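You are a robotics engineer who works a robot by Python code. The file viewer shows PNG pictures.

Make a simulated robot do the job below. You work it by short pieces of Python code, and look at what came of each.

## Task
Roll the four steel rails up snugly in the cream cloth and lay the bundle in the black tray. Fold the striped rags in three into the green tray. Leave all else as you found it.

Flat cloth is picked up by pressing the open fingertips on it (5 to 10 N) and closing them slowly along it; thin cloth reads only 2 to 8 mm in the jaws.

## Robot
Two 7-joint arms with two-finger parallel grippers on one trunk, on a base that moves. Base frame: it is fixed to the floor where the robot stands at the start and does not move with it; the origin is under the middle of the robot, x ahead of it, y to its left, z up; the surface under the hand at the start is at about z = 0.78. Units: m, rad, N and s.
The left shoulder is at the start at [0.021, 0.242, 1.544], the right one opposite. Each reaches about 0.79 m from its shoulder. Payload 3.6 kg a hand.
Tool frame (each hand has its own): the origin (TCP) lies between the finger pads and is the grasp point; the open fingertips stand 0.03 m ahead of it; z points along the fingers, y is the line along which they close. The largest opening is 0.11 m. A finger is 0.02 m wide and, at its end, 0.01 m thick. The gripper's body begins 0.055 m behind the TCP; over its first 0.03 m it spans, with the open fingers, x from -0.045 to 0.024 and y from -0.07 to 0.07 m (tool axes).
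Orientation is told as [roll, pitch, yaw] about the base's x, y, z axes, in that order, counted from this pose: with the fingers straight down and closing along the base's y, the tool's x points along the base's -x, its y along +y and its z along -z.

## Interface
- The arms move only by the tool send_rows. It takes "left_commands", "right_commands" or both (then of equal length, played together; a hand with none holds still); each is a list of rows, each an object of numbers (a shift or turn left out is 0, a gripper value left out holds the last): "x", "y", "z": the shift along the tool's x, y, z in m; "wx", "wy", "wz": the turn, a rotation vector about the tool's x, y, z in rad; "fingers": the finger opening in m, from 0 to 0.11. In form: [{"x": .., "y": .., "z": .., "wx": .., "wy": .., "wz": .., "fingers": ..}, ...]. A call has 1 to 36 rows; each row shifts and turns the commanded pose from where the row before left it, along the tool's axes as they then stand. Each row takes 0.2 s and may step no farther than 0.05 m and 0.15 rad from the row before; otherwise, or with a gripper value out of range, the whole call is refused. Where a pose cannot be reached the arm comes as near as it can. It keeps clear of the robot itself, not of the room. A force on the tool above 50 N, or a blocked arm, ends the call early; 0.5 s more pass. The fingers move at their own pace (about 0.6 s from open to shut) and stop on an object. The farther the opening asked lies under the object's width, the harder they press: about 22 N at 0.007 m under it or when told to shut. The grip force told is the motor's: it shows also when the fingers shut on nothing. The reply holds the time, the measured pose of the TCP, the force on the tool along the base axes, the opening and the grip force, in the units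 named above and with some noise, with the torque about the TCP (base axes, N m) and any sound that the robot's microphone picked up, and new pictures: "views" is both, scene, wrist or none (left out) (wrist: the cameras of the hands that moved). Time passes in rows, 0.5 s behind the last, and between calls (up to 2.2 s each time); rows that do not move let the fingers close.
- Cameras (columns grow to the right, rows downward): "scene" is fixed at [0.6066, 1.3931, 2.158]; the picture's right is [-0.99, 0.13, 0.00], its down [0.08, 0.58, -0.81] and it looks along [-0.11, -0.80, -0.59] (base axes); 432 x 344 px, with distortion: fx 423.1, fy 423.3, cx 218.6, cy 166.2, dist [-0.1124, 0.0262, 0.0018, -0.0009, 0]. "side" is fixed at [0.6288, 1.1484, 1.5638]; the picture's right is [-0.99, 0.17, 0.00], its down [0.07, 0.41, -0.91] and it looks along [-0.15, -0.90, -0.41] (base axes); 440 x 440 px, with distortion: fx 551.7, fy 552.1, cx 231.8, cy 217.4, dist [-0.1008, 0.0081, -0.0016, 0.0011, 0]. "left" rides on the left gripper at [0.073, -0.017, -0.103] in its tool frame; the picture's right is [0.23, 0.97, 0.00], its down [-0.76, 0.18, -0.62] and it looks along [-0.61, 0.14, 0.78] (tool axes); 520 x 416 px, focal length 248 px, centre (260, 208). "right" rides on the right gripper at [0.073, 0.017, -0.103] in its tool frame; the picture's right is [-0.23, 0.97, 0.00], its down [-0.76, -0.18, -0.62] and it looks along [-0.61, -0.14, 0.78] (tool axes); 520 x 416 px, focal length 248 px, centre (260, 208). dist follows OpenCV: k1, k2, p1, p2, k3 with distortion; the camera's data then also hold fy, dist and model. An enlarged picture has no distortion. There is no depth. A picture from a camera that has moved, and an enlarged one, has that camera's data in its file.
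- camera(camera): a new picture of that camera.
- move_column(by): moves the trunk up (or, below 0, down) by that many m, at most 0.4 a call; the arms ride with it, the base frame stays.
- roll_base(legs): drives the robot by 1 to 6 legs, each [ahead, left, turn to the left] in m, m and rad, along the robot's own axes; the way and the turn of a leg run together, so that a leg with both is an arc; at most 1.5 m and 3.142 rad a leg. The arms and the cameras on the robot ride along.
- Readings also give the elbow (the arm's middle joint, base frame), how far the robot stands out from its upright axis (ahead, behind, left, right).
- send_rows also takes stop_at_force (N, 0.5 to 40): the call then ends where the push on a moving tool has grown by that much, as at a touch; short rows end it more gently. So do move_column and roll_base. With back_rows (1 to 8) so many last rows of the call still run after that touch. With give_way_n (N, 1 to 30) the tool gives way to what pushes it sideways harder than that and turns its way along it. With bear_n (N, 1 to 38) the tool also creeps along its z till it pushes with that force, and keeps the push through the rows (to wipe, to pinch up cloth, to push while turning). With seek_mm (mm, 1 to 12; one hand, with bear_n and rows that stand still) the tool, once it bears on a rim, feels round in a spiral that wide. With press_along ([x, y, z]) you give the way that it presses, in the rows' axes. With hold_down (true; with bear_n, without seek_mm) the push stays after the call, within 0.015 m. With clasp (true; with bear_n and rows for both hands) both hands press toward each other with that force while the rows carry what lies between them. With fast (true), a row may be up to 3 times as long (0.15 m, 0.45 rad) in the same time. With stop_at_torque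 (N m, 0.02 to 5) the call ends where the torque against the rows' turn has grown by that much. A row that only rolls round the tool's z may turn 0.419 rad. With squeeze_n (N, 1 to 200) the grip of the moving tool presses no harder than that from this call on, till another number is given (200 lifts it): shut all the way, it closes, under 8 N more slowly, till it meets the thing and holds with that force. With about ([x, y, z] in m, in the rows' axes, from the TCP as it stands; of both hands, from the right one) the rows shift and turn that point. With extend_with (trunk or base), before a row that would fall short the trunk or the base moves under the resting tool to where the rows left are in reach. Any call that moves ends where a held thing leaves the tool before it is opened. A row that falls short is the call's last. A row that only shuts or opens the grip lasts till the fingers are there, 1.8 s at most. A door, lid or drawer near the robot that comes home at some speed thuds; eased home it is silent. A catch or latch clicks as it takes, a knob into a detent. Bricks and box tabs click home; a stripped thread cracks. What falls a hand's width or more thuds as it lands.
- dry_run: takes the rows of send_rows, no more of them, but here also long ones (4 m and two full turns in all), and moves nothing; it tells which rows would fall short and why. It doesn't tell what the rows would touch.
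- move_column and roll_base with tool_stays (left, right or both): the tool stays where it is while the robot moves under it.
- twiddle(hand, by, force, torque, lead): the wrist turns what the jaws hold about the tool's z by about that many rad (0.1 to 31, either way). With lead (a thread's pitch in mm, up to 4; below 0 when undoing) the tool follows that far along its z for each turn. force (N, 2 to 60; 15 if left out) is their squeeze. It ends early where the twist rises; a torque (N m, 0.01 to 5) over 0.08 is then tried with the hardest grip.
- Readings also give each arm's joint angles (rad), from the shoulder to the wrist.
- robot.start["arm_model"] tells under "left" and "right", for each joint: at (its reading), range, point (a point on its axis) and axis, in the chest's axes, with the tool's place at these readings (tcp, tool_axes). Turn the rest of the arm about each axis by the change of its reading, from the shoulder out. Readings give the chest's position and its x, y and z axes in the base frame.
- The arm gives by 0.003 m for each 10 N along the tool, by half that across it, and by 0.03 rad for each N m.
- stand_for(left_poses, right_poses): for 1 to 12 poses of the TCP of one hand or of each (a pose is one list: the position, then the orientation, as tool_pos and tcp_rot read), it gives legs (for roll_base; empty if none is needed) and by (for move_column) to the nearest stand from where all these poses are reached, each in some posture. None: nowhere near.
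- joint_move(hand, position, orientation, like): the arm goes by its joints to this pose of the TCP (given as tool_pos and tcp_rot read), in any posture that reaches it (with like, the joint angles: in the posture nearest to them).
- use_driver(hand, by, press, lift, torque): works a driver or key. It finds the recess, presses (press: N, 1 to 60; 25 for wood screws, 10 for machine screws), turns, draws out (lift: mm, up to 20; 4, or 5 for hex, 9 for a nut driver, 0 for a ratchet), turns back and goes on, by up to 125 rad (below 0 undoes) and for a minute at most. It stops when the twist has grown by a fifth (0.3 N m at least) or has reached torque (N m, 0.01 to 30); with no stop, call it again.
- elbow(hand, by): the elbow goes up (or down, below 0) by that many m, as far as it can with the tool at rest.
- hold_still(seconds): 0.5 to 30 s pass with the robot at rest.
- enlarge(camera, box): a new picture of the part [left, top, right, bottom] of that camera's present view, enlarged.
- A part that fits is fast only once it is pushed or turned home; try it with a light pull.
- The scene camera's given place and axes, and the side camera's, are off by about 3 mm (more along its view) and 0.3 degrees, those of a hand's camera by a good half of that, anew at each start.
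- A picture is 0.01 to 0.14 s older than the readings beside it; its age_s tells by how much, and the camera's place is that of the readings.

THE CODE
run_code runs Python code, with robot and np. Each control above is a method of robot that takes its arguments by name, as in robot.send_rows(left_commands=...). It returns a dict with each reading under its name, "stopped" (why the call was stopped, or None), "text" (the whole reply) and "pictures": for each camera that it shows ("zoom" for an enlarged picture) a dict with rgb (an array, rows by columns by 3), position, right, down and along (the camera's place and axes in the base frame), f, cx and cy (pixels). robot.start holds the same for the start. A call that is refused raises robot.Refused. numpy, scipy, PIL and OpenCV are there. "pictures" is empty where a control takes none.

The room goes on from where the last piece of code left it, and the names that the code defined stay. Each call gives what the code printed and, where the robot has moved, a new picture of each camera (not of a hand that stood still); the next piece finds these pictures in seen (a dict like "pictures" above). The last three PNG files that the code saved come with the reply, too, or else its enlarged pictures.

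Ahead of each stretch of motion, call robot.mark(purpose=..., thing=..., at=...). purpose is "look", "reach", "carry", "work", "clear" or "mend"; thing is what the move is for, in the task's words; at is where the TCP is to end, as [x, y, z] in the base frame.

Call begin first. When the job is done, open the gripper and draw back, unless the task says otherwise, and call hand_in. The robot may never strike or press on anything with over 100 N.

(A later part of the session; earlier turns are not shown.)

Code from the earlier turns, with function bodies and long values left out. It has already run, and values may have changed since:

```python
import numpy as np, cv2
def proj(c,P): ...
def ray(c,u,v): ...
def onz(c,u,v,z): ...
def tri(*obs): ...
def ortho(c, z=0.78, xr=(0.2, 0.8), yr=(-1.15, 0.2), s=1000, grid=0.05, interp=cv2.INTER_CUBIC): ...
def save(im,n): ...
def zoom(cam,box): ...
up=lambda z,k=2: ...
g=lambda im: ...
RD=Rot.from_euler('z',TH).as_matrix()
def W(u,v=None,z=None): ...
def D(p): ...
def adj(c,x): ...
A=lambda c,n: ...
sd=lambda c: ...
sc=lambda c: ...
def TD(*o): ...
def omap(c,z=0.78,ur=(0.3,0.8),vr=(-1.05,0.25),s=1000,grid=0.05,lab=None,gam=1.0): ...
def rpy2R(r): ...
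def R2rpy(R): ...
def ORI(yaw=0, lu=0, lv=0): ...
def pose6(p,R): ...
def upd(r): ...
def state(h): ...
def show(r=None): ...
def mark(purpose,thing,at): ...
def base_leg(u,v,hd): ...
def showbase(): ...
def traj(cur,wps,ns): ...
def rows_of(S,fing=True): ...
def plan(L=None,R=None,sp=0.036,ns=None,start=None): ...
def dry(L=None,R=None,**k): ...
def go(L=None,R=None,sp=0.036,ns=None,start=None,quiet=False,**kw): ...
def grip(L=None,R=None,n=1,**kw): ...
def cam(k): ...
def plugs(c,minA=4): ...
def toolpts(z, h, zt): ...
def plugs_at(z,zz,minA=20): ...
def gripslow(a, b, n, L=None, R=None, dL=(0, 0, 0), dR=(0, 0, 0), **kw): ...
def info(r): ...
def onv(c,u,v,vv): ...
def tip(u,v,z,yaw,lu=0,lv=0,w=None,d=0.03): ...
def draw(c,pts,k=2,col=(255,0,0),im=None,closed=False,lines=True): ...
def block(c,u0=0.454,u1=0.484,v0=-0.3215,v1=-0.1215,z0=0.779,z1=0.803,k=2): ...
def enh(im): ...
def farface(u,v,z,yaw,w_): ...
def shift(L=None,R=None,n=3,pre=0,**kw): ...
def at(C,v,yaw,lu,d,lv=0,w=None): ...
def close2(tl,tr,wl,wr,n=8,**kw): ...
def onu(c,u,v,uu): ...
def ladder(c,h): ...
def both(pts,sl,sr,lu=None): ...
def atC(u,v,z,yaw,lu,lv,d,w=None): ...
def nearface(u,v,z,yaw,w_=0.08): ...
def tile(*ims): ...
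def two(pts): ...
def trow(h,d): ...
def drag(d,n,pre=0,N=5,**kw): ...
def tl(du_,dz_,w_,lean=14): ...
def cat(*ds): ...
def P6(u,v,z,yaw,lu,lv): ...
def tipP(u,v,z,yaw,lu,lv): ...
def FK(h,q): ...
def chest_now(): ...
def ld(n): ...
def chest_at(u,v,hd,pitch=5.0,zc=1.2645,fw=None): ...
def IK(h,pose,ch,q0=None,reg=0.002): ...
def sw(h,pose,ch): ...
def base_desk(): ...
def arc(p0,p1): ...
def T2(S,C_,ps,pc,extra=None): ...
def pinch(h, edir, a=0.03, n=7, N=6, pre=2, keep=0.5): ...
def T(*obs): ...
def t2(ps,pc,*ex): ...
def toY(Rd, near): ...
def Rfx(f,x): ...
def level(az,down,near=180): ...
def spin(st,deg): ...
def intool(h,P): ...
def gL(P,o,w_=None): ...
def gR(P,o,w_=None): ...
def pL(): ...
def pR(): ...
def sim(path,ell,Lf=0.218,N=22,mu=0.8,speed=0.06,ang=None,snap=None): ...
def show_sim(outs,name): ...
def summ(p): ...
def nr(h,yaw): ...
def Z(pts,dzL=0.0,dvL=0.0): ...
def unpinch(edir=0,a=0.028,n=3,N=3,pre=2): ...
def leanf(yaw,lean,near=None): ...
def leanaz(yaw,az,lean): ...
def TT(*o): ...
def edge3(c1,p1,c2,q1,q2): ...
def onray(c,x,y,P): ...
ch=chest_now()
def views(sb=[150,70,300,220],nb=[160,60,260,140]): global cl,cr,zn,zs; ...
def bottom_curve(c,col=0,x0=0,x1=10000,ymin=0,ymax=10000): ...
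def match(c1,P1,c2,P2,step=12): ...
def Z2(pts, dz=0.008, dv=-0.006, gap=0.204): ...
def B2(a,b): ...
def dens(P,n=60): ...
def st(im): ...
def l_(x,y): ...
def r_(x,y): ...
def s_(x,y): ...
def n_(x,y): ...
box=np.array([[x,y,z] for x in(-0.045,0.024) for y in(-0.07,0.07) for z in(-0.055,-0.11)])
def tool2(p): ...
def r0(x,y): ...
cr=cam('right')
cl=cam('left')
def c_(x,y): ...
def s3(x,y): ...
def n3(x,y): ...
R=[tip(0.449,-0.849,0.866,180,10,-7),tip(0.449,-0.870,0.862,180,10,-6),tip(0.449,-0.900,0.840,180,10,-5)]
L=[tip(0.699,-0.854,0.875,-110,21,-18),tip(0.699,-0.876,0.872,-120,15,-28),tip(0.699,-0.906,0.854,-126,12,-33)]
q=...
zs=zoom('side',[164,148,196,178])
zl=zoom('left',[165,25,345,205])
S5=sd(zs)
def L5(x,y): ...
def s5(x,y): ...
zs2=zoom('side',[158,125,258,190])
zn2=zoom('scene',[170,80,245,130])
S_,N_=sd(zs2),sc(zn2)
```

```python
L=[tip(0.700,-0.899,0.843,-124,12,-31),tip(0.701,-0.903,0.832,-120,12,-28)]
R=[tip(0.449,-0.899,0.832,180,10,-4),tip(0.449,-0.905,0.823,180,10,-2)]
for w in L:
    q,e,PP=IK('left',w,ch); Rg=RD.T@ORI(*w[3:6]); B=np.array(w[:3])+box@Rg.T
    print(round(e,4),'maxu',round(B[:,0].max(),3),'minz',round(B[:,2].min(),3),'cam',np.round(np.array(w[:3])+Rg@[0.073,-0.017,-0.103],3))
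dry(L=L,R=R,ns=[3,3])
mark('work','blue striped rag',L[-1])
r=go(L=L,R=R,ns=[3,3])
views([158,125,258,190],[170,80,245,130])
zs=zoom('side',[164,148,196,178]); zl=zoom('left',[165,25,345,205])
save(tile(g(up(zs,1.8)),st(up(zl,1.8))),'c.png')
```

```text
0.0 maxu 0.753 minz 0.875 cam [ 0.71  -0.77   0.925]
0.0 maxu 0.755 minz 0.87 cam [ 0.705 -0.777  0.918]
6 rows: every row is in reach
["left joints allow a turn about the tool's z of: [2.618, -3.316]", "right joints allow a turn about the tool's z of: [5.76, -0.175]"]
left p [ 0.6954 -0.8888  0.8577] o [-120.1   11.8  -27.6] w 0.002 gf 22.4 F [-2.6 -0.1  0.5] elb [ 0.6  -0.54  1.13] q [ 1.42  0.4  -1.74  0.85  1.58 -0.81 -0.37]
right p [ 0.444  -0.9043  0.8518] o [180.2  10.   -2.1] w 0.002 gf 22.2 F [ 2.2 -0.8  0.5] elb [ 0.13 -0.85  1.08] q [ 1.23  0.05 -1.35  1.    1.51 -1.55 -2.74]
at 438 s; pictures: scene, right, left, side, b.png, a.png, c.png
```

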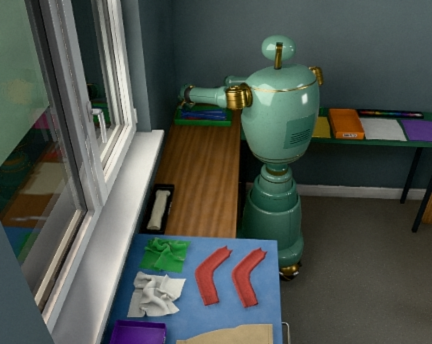

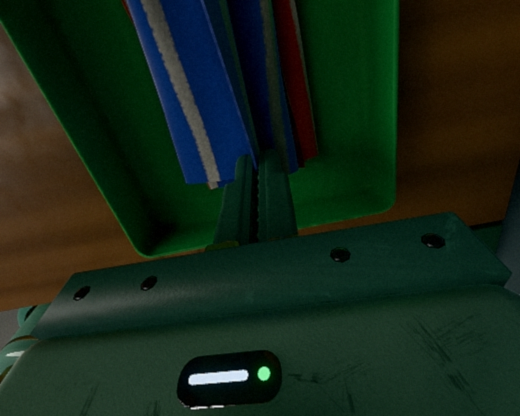

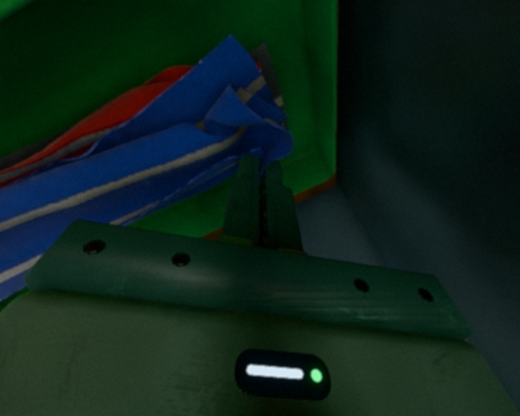

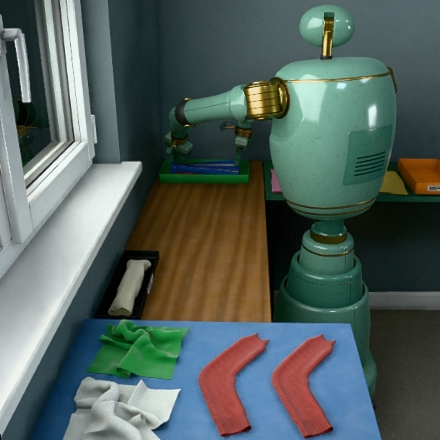

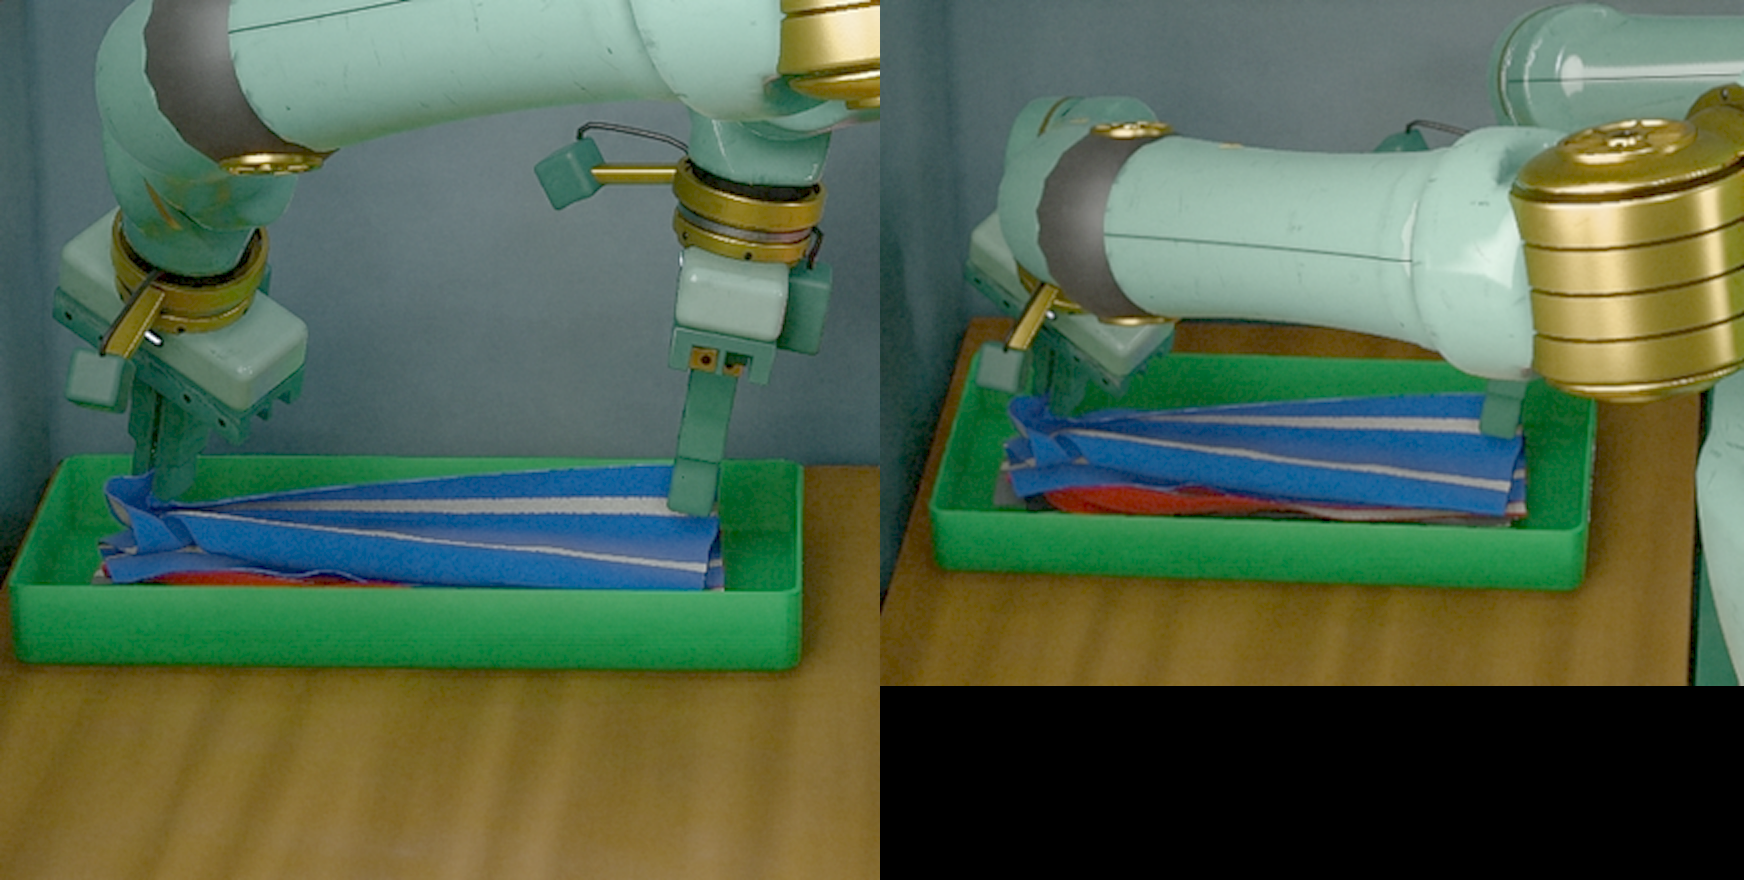

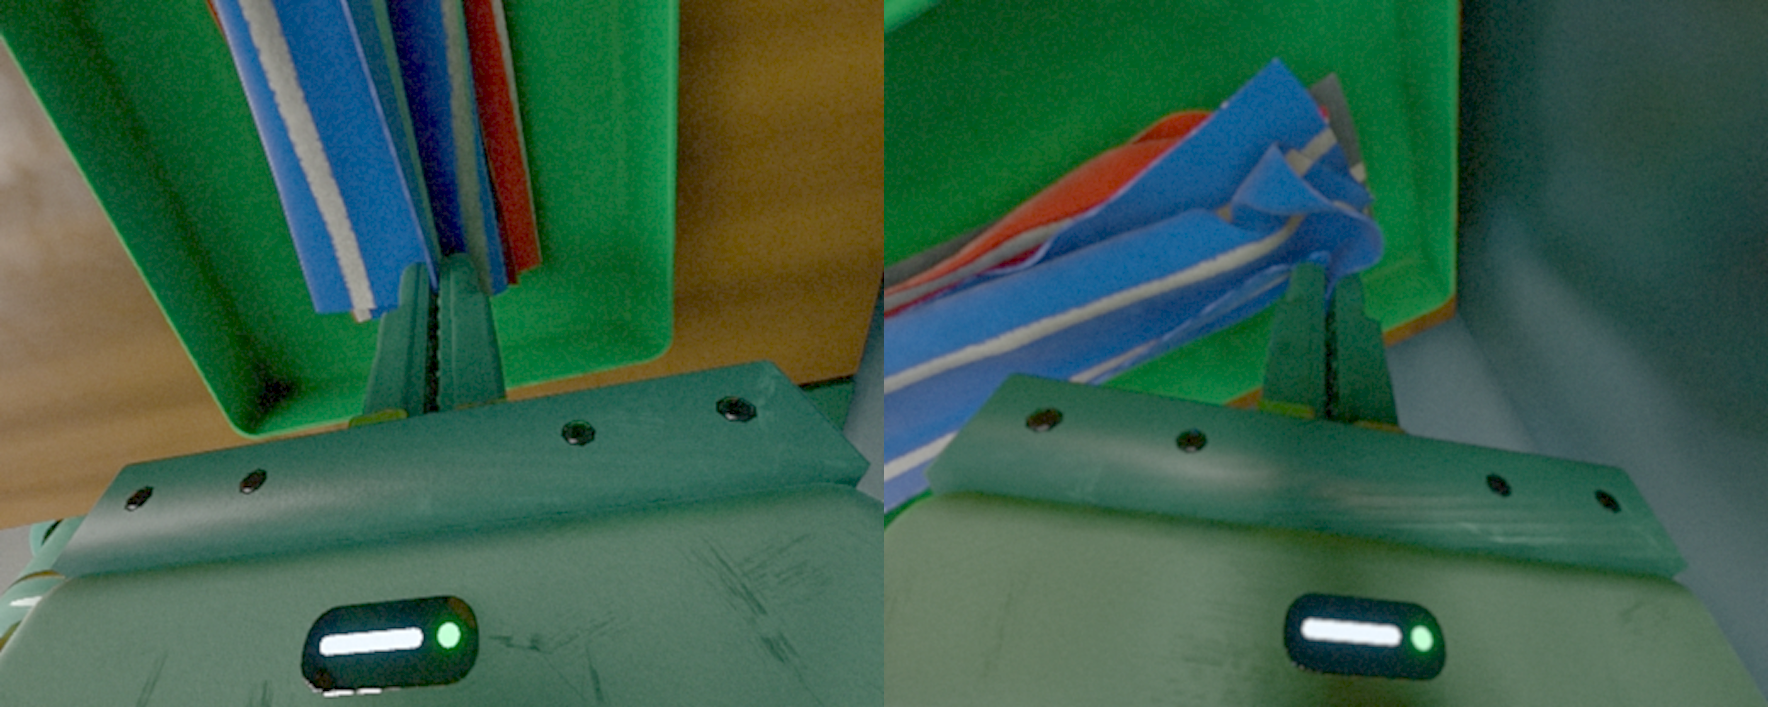

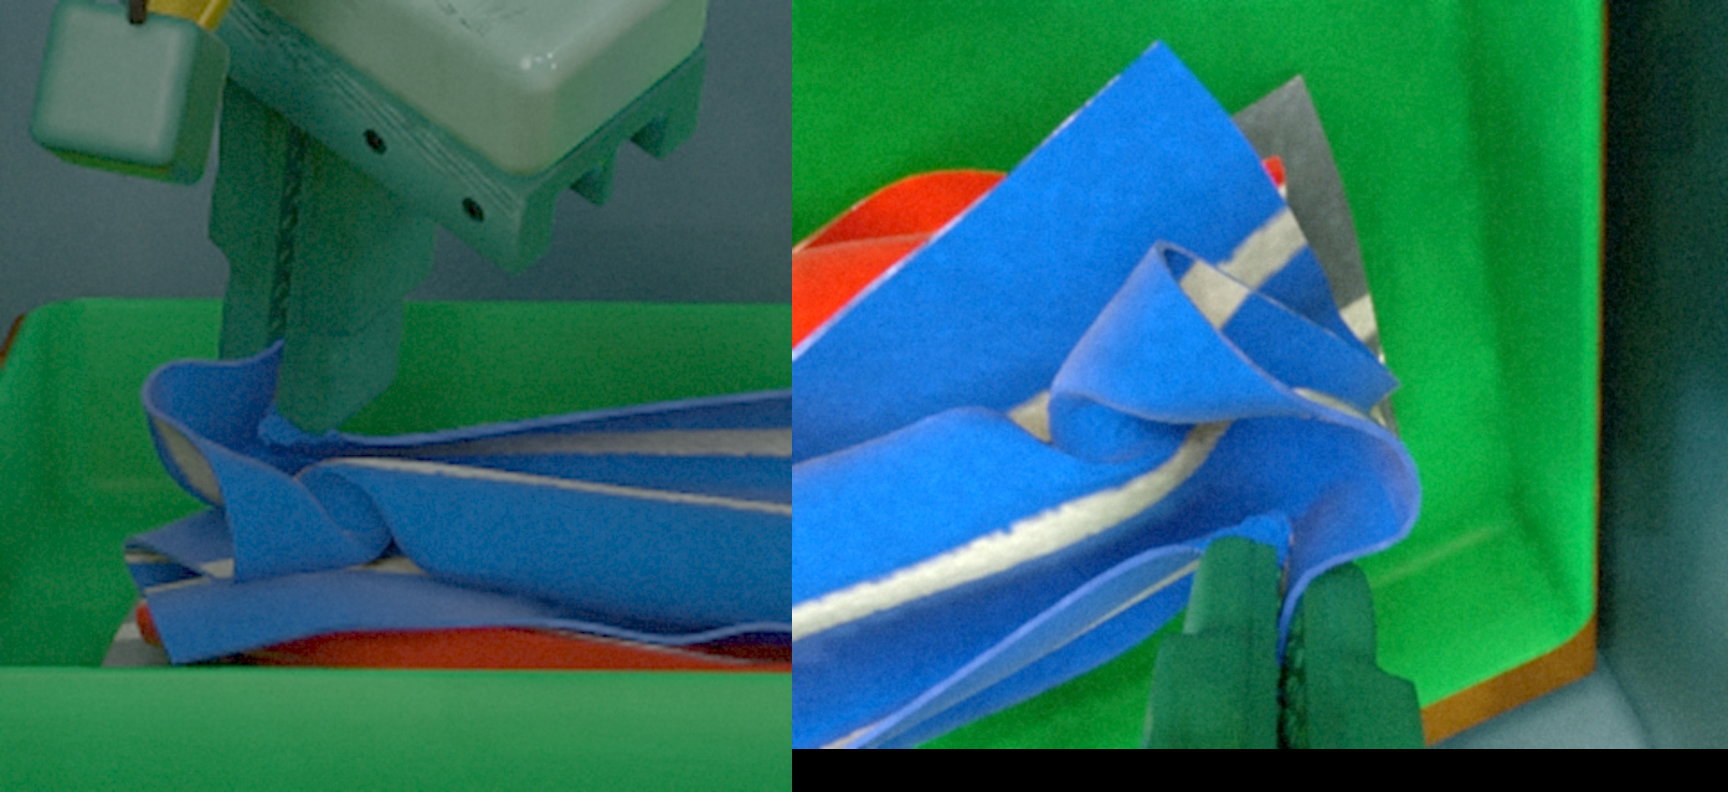

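```python
L=[tip(0.699,-0.922,0.836,-116,17,-27,0.0),tip(0.705,-0.930,0.842,-114,19,-27,0.022),tip(0.704,-0.922,0.868,-112,19,-28,0.022)]
for w in L:
    q,e,PP=IK('left',w,ch); Rg=RD.T@ORI(*w[3:6]); B=np.array(w[:3])+box@Rg.T
    print(round(e,4),np.round(q,2),'maxu',round(B[:,0].max(),3),'minz',round(B[:,2].min(),3))
dry(L=L,ns=[3,3,3])
mark('clear','blue striped rag',L[-1])
r=go(L=L,ns=[3,3,3])
views([158,125,258,190],[170,80,245,130])
zs=zoom('side',[164,148,196,178]); zl=zoom('left',[145,5,345,205])
save(tile(g(up(zs,1.8)),st(up(zl,1.8))),'c.png')
```

```text
0.0 [ 1.44  0.31 -1.78  0.76  1.5  -0.82 -0.24] maxu 0.746 minz 0.87
0.0 [ 1.44  0.27 -1.79  0.7   1.5  -0.82 -0.23] maxu 0.749 minz 0.874
0.0 [ 1.49  0.37 -1.79  0.89  1.44 -0.86 -0.08] maxu 0.749 minz 0.899
9 rows: every row is in reach
["left joints allow a turn about the tool's z of: [2.967, -3.142]"]
left p [ 0.6959 -0.9074  0.8933] o [-111.9   19.1  -28.1] w 0.022 gf 0.0 F [-0.3 -0.1  0. ] elb [ 0.6  -0.55  1.15] q [ 1.5   0.38 -1.79  0.9   1.43 -0.86 -0.07]
right p [ 0.4436 -0.9044  0.8519] o [180.2   9.9  -2.1] w 0.002 gf 22.4 F [-0.3 -0.8  0.6] elb [ 0.13 -0.85  1.08] q [ 1.24  0.05 -1.35  1.    1.51 -1.55 -2.74]
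at 440 s; pictures: scene, left, side, b.png, a.png, c.png
```

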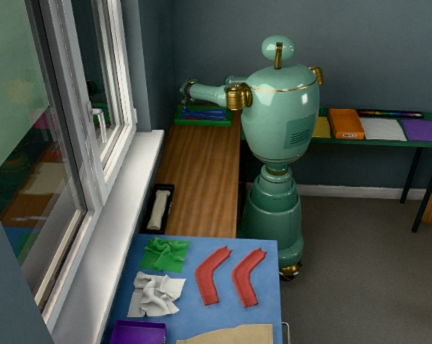

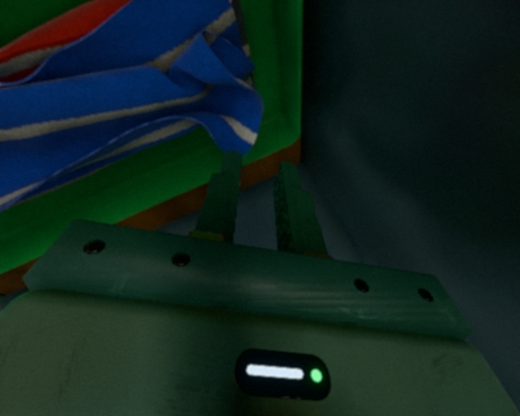

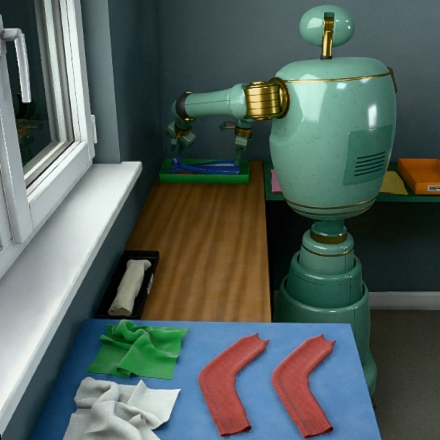

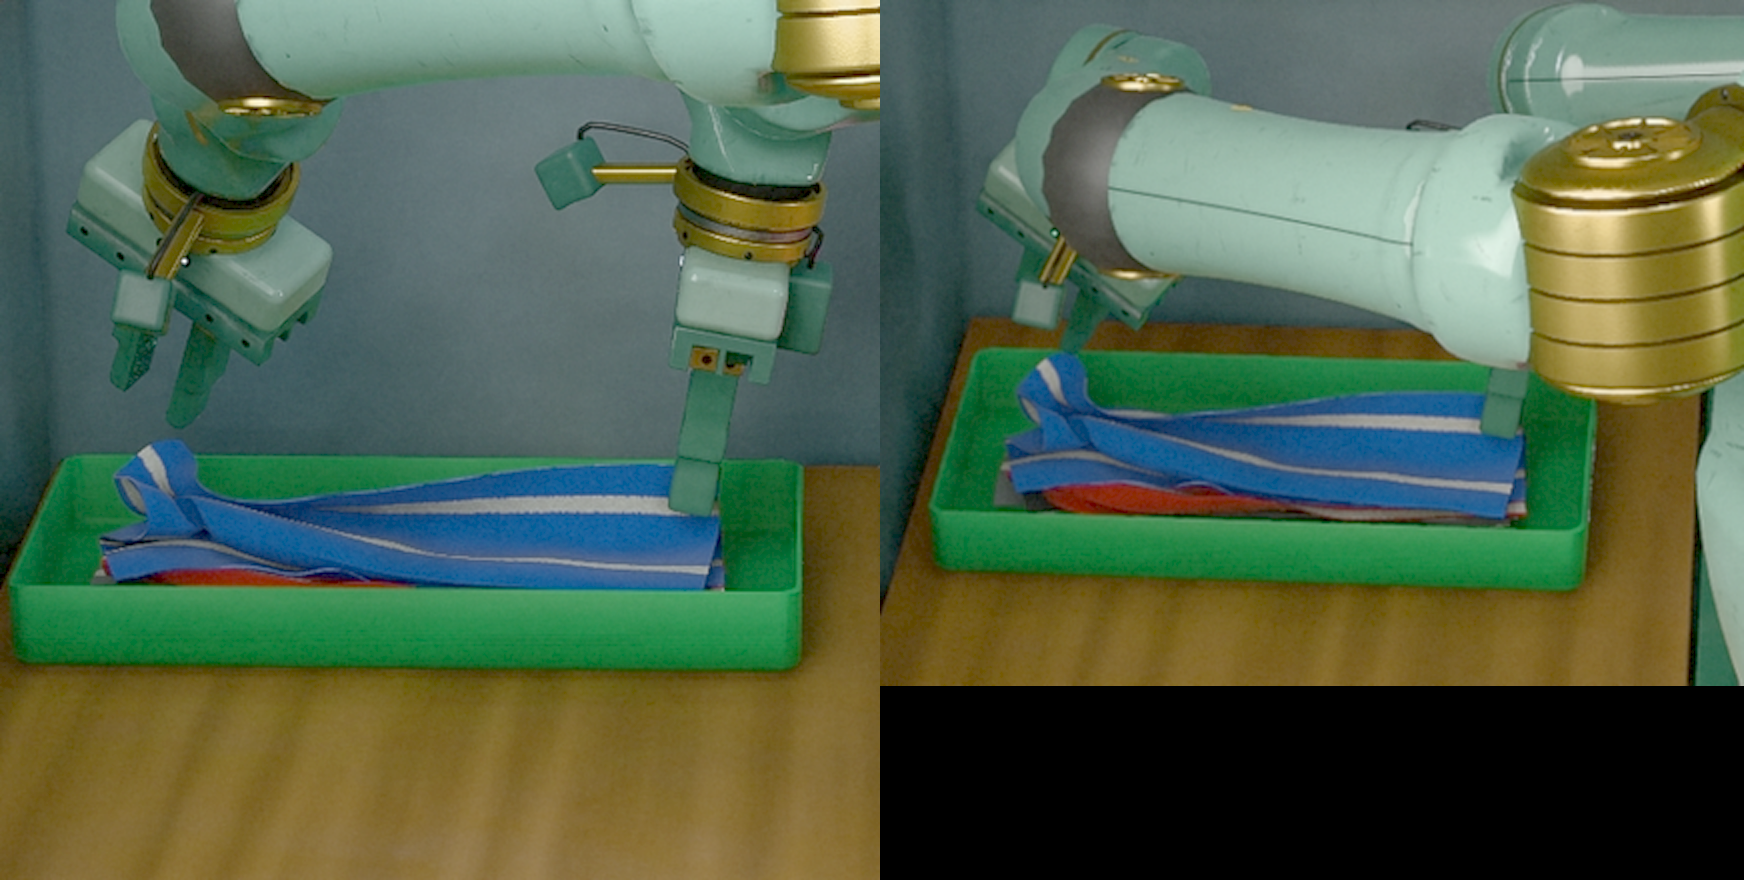

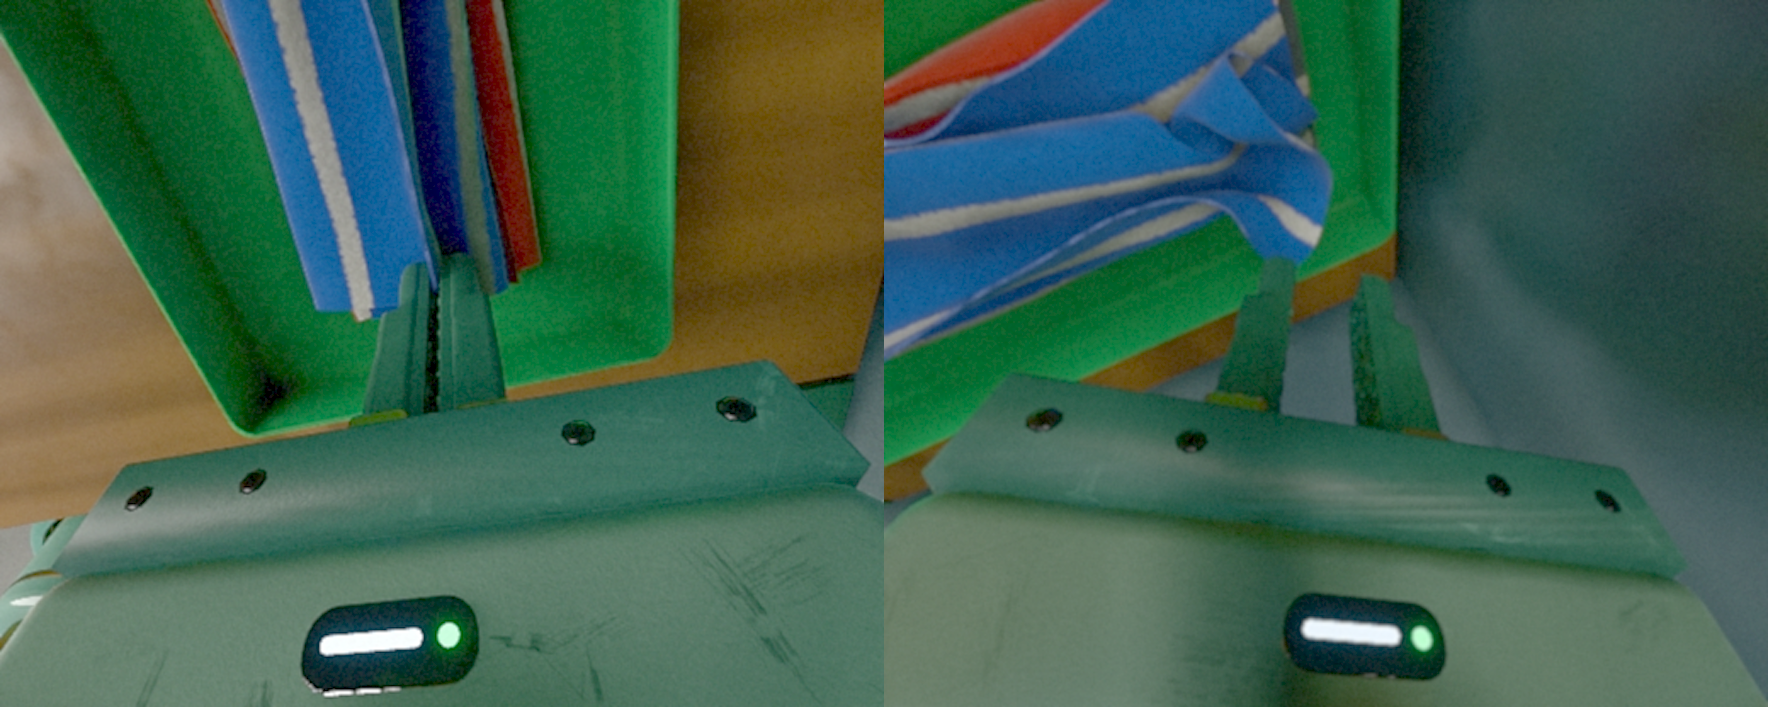

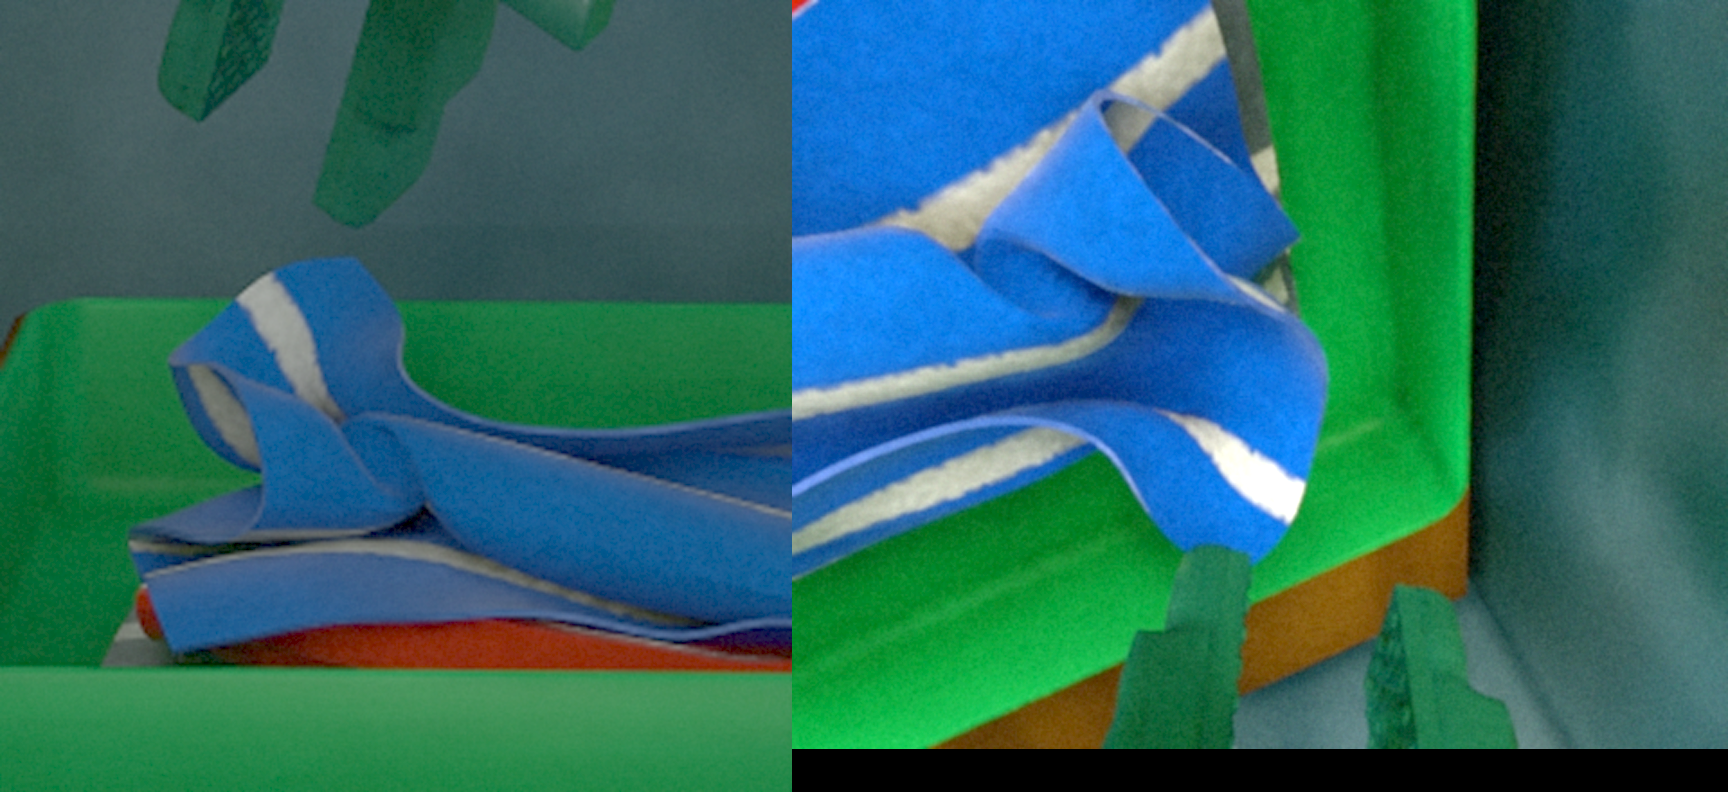

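```python
S5=sd(zs); zn=zoom('scene',[180,100,206,122]); N5=sc(zn)
for nm,a,b in [('C',(1255,565),(355,258)),('st1 end',(1297,500),(258,288)),('side apex',(1325,355),(172,358)),('near fold end',(1102,92),(262,490)),('kink',(975,255),(425,508)),('far fold end',(1298,238),(130,540))]:
    print(nm,TT(L5(*a),s5(*b)))
es=dens([(355,258),(400,325),(405,375),(440,405),(480,420),(540,430),(620,430),(790,412)],400)/1.8
el=(dens([(1185,545),(1140,495),(1110,450),(1075,428),(1020,417),(950,425),(880,450),(800,490)],8)-[792,0])/1.8
print('held edge\n',np.round(match(zl,el,S5,es,1),3))
es=dens([(345,420),(385,416),(440,425),(560,455),(680,487),(790,513)],400)/1.8
el=(dens([(1105,325),(1060,352),(980,368),(900,385),(800,405)],5)-[792,0])/1.8
print('stripe 2\n',np.round(match(zl,el,S5,es,1),3))
save(tile(g(up(zn,2)),g(omap(zl,0.822,(0.60,0.76),(-0.98,-0.82),4500,0.02))),'b.png')
```

```text
C (array([ 0.6954, -0.9423,  0.8419]), array([3.4, 3.4]))
st1 end (array([ 0.7083, -0.9292,  0.8415]), array([1.4, 1.4]))
side apex (array([ 0.7194, -0.9043,  0.8374]), array([1.1, 1.1]))
near fold end (array([ 0.6994, -0.8619,  0.8287]), array([1.4, 1.4]))
kink (array([ 0.6756, -0.8811,  0.8186]), array([2., 2.]))
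far fold end (array([ 0.7286, -0.9103,  0.8029]), array([0.6, 0.6]))
held edge
 [[ 0.688 -0.919  0.849  0.025]
 [ 0.685 -0.896  0.857  0.001]
 [ 0.683 -0.879  0.863  0.42 ]
 [ 0.677 -0.887  0.846  0.019]
 [ 0.667 -0.897  0.83   0.016]
 [ 0.658 -0.896  0.828  0.025]
 [ 0.648 -0.897  0.828  0.08 ]
 [ 0.638 -0.897  0.828  0.014]]
stripe 2
 [[ 0.689 -0.889  0.832  2.487]
 [ 0.679 -0.888  0.833  0.066]
 [ 0.668 -0.887  0.831  0.015]
 [ 0.657 -0.886  0.828  0.005]
 [ 0.646 -0.886  0.825  0.023]]
at 440 s; pictures: b.png
```

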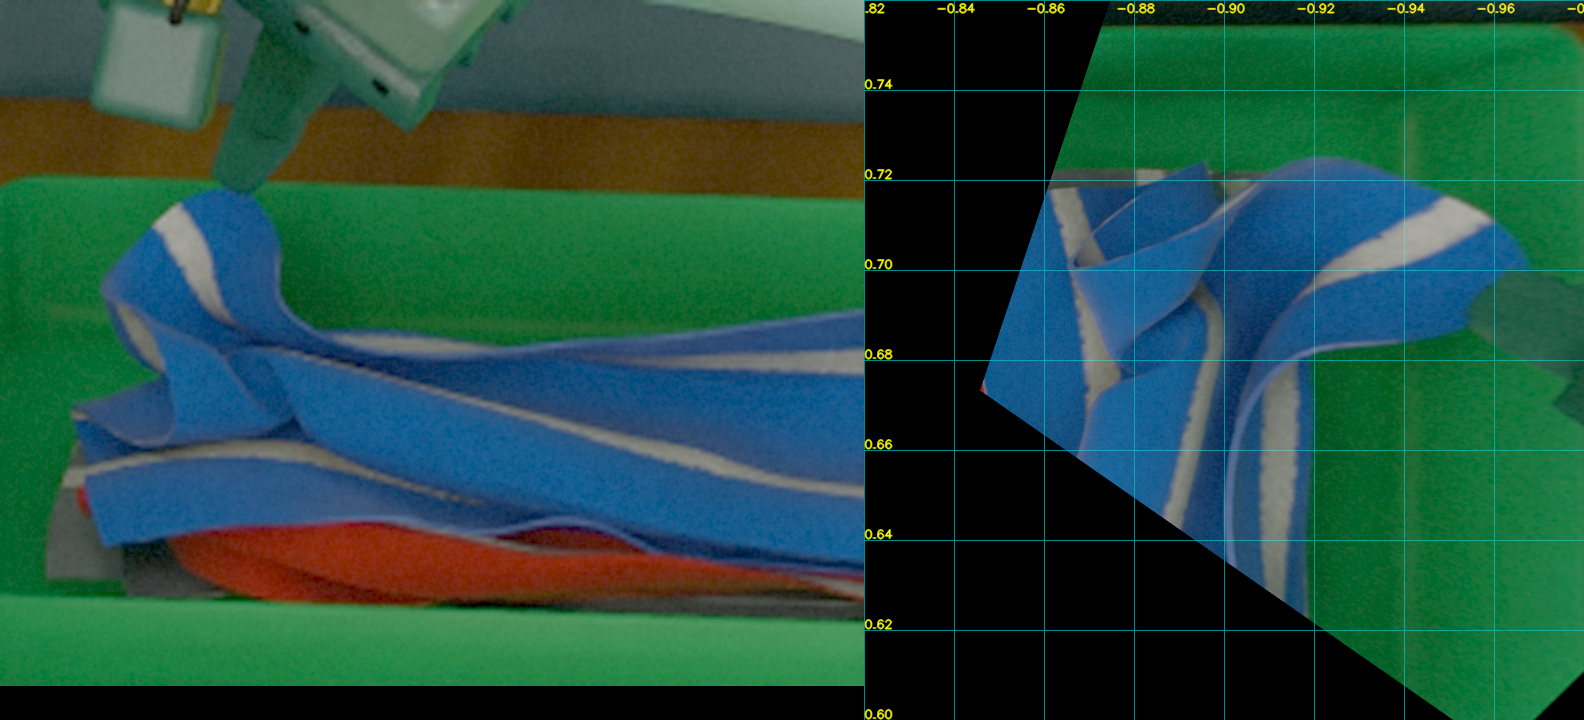

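```python
o1=(-108,24,-26)
L=[tip(0.680,-0.900,0.856,*o1,0.0),tip(0.686,-0.902,0.828,*o1,0.0),tip(0.706,-0.903,0.823,*o1,0.0),tip(0.726,-0.903,0.820,-108,28,-26,0.0)]
for w in L:
    q,e,PP=IK('left',w,ch); Rg=RD.T@ORI(*w[3:6]); B=np.array(w[:3])+box@Rg.T
    print(round(e,4),np.round(q,2),'maxu',round(B[:,0].max(),3),'minz',round(B[:,2].min(),3))
dry(L=L,ns=[3,3,3,3])
mark('mend','blue striped rag',L[-1])
r=go(L=L,ns=[3,3,3,3])
views([158,125,258,190],[170,80,245,130])
zs=zoom('side',[164,148,196,178]); zl=zoom('left',[125,25,345,225])
save(tile(g(up(zs,1.8)),st(up(zl,1.8))),'c.png')
```

```text
0.0 [ 1.49  0.42 -1.83  1.12  1.21 -0.98  0.31] maxu 0.717 minz 0.884
0.0 [ 1.44  0.38 -1.84  1.01  1.19 -0.9   0.26] maxu 0.723 minz 0.856
0.0 [ 1.43  0.36 -1.84  0.9   1.24 -0.83  0.14] maxu 0.743 minz 0.851
0.0 [ 1.41  0.34 -1.86  0.83  1.18 -0.8   0.13] maxu 0.756 minz 0.842
12 rows: every row is in reach
["left joints allow a turn about the tool's z of: [3.142, -3.142]"]
left p [ 0.7132 -0.8903  0.8434] o [-108.2   27.8  -26. ] w 0.0 gf 17.4 F [-0.3 -0.3  0.4] elb [ 0.59 -0.55  1.12] q [ 1.43  0.34 -1.89  0.85  1.2  -0.79  0.14]
right p [ 0.4436 -0.9044  0.8519] o [180.2   9.9  -2.1] w 0.002 gf 21.8 F [-0.3 -0.9  0.3] elb [ 0.13 -0.86  1.08] q [ 1.24  0.06 -1.35  1.    1.52 -1.55 -2.74]
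at 443 s; pictures: scene, left, side, b.png, a.png, c.png
```

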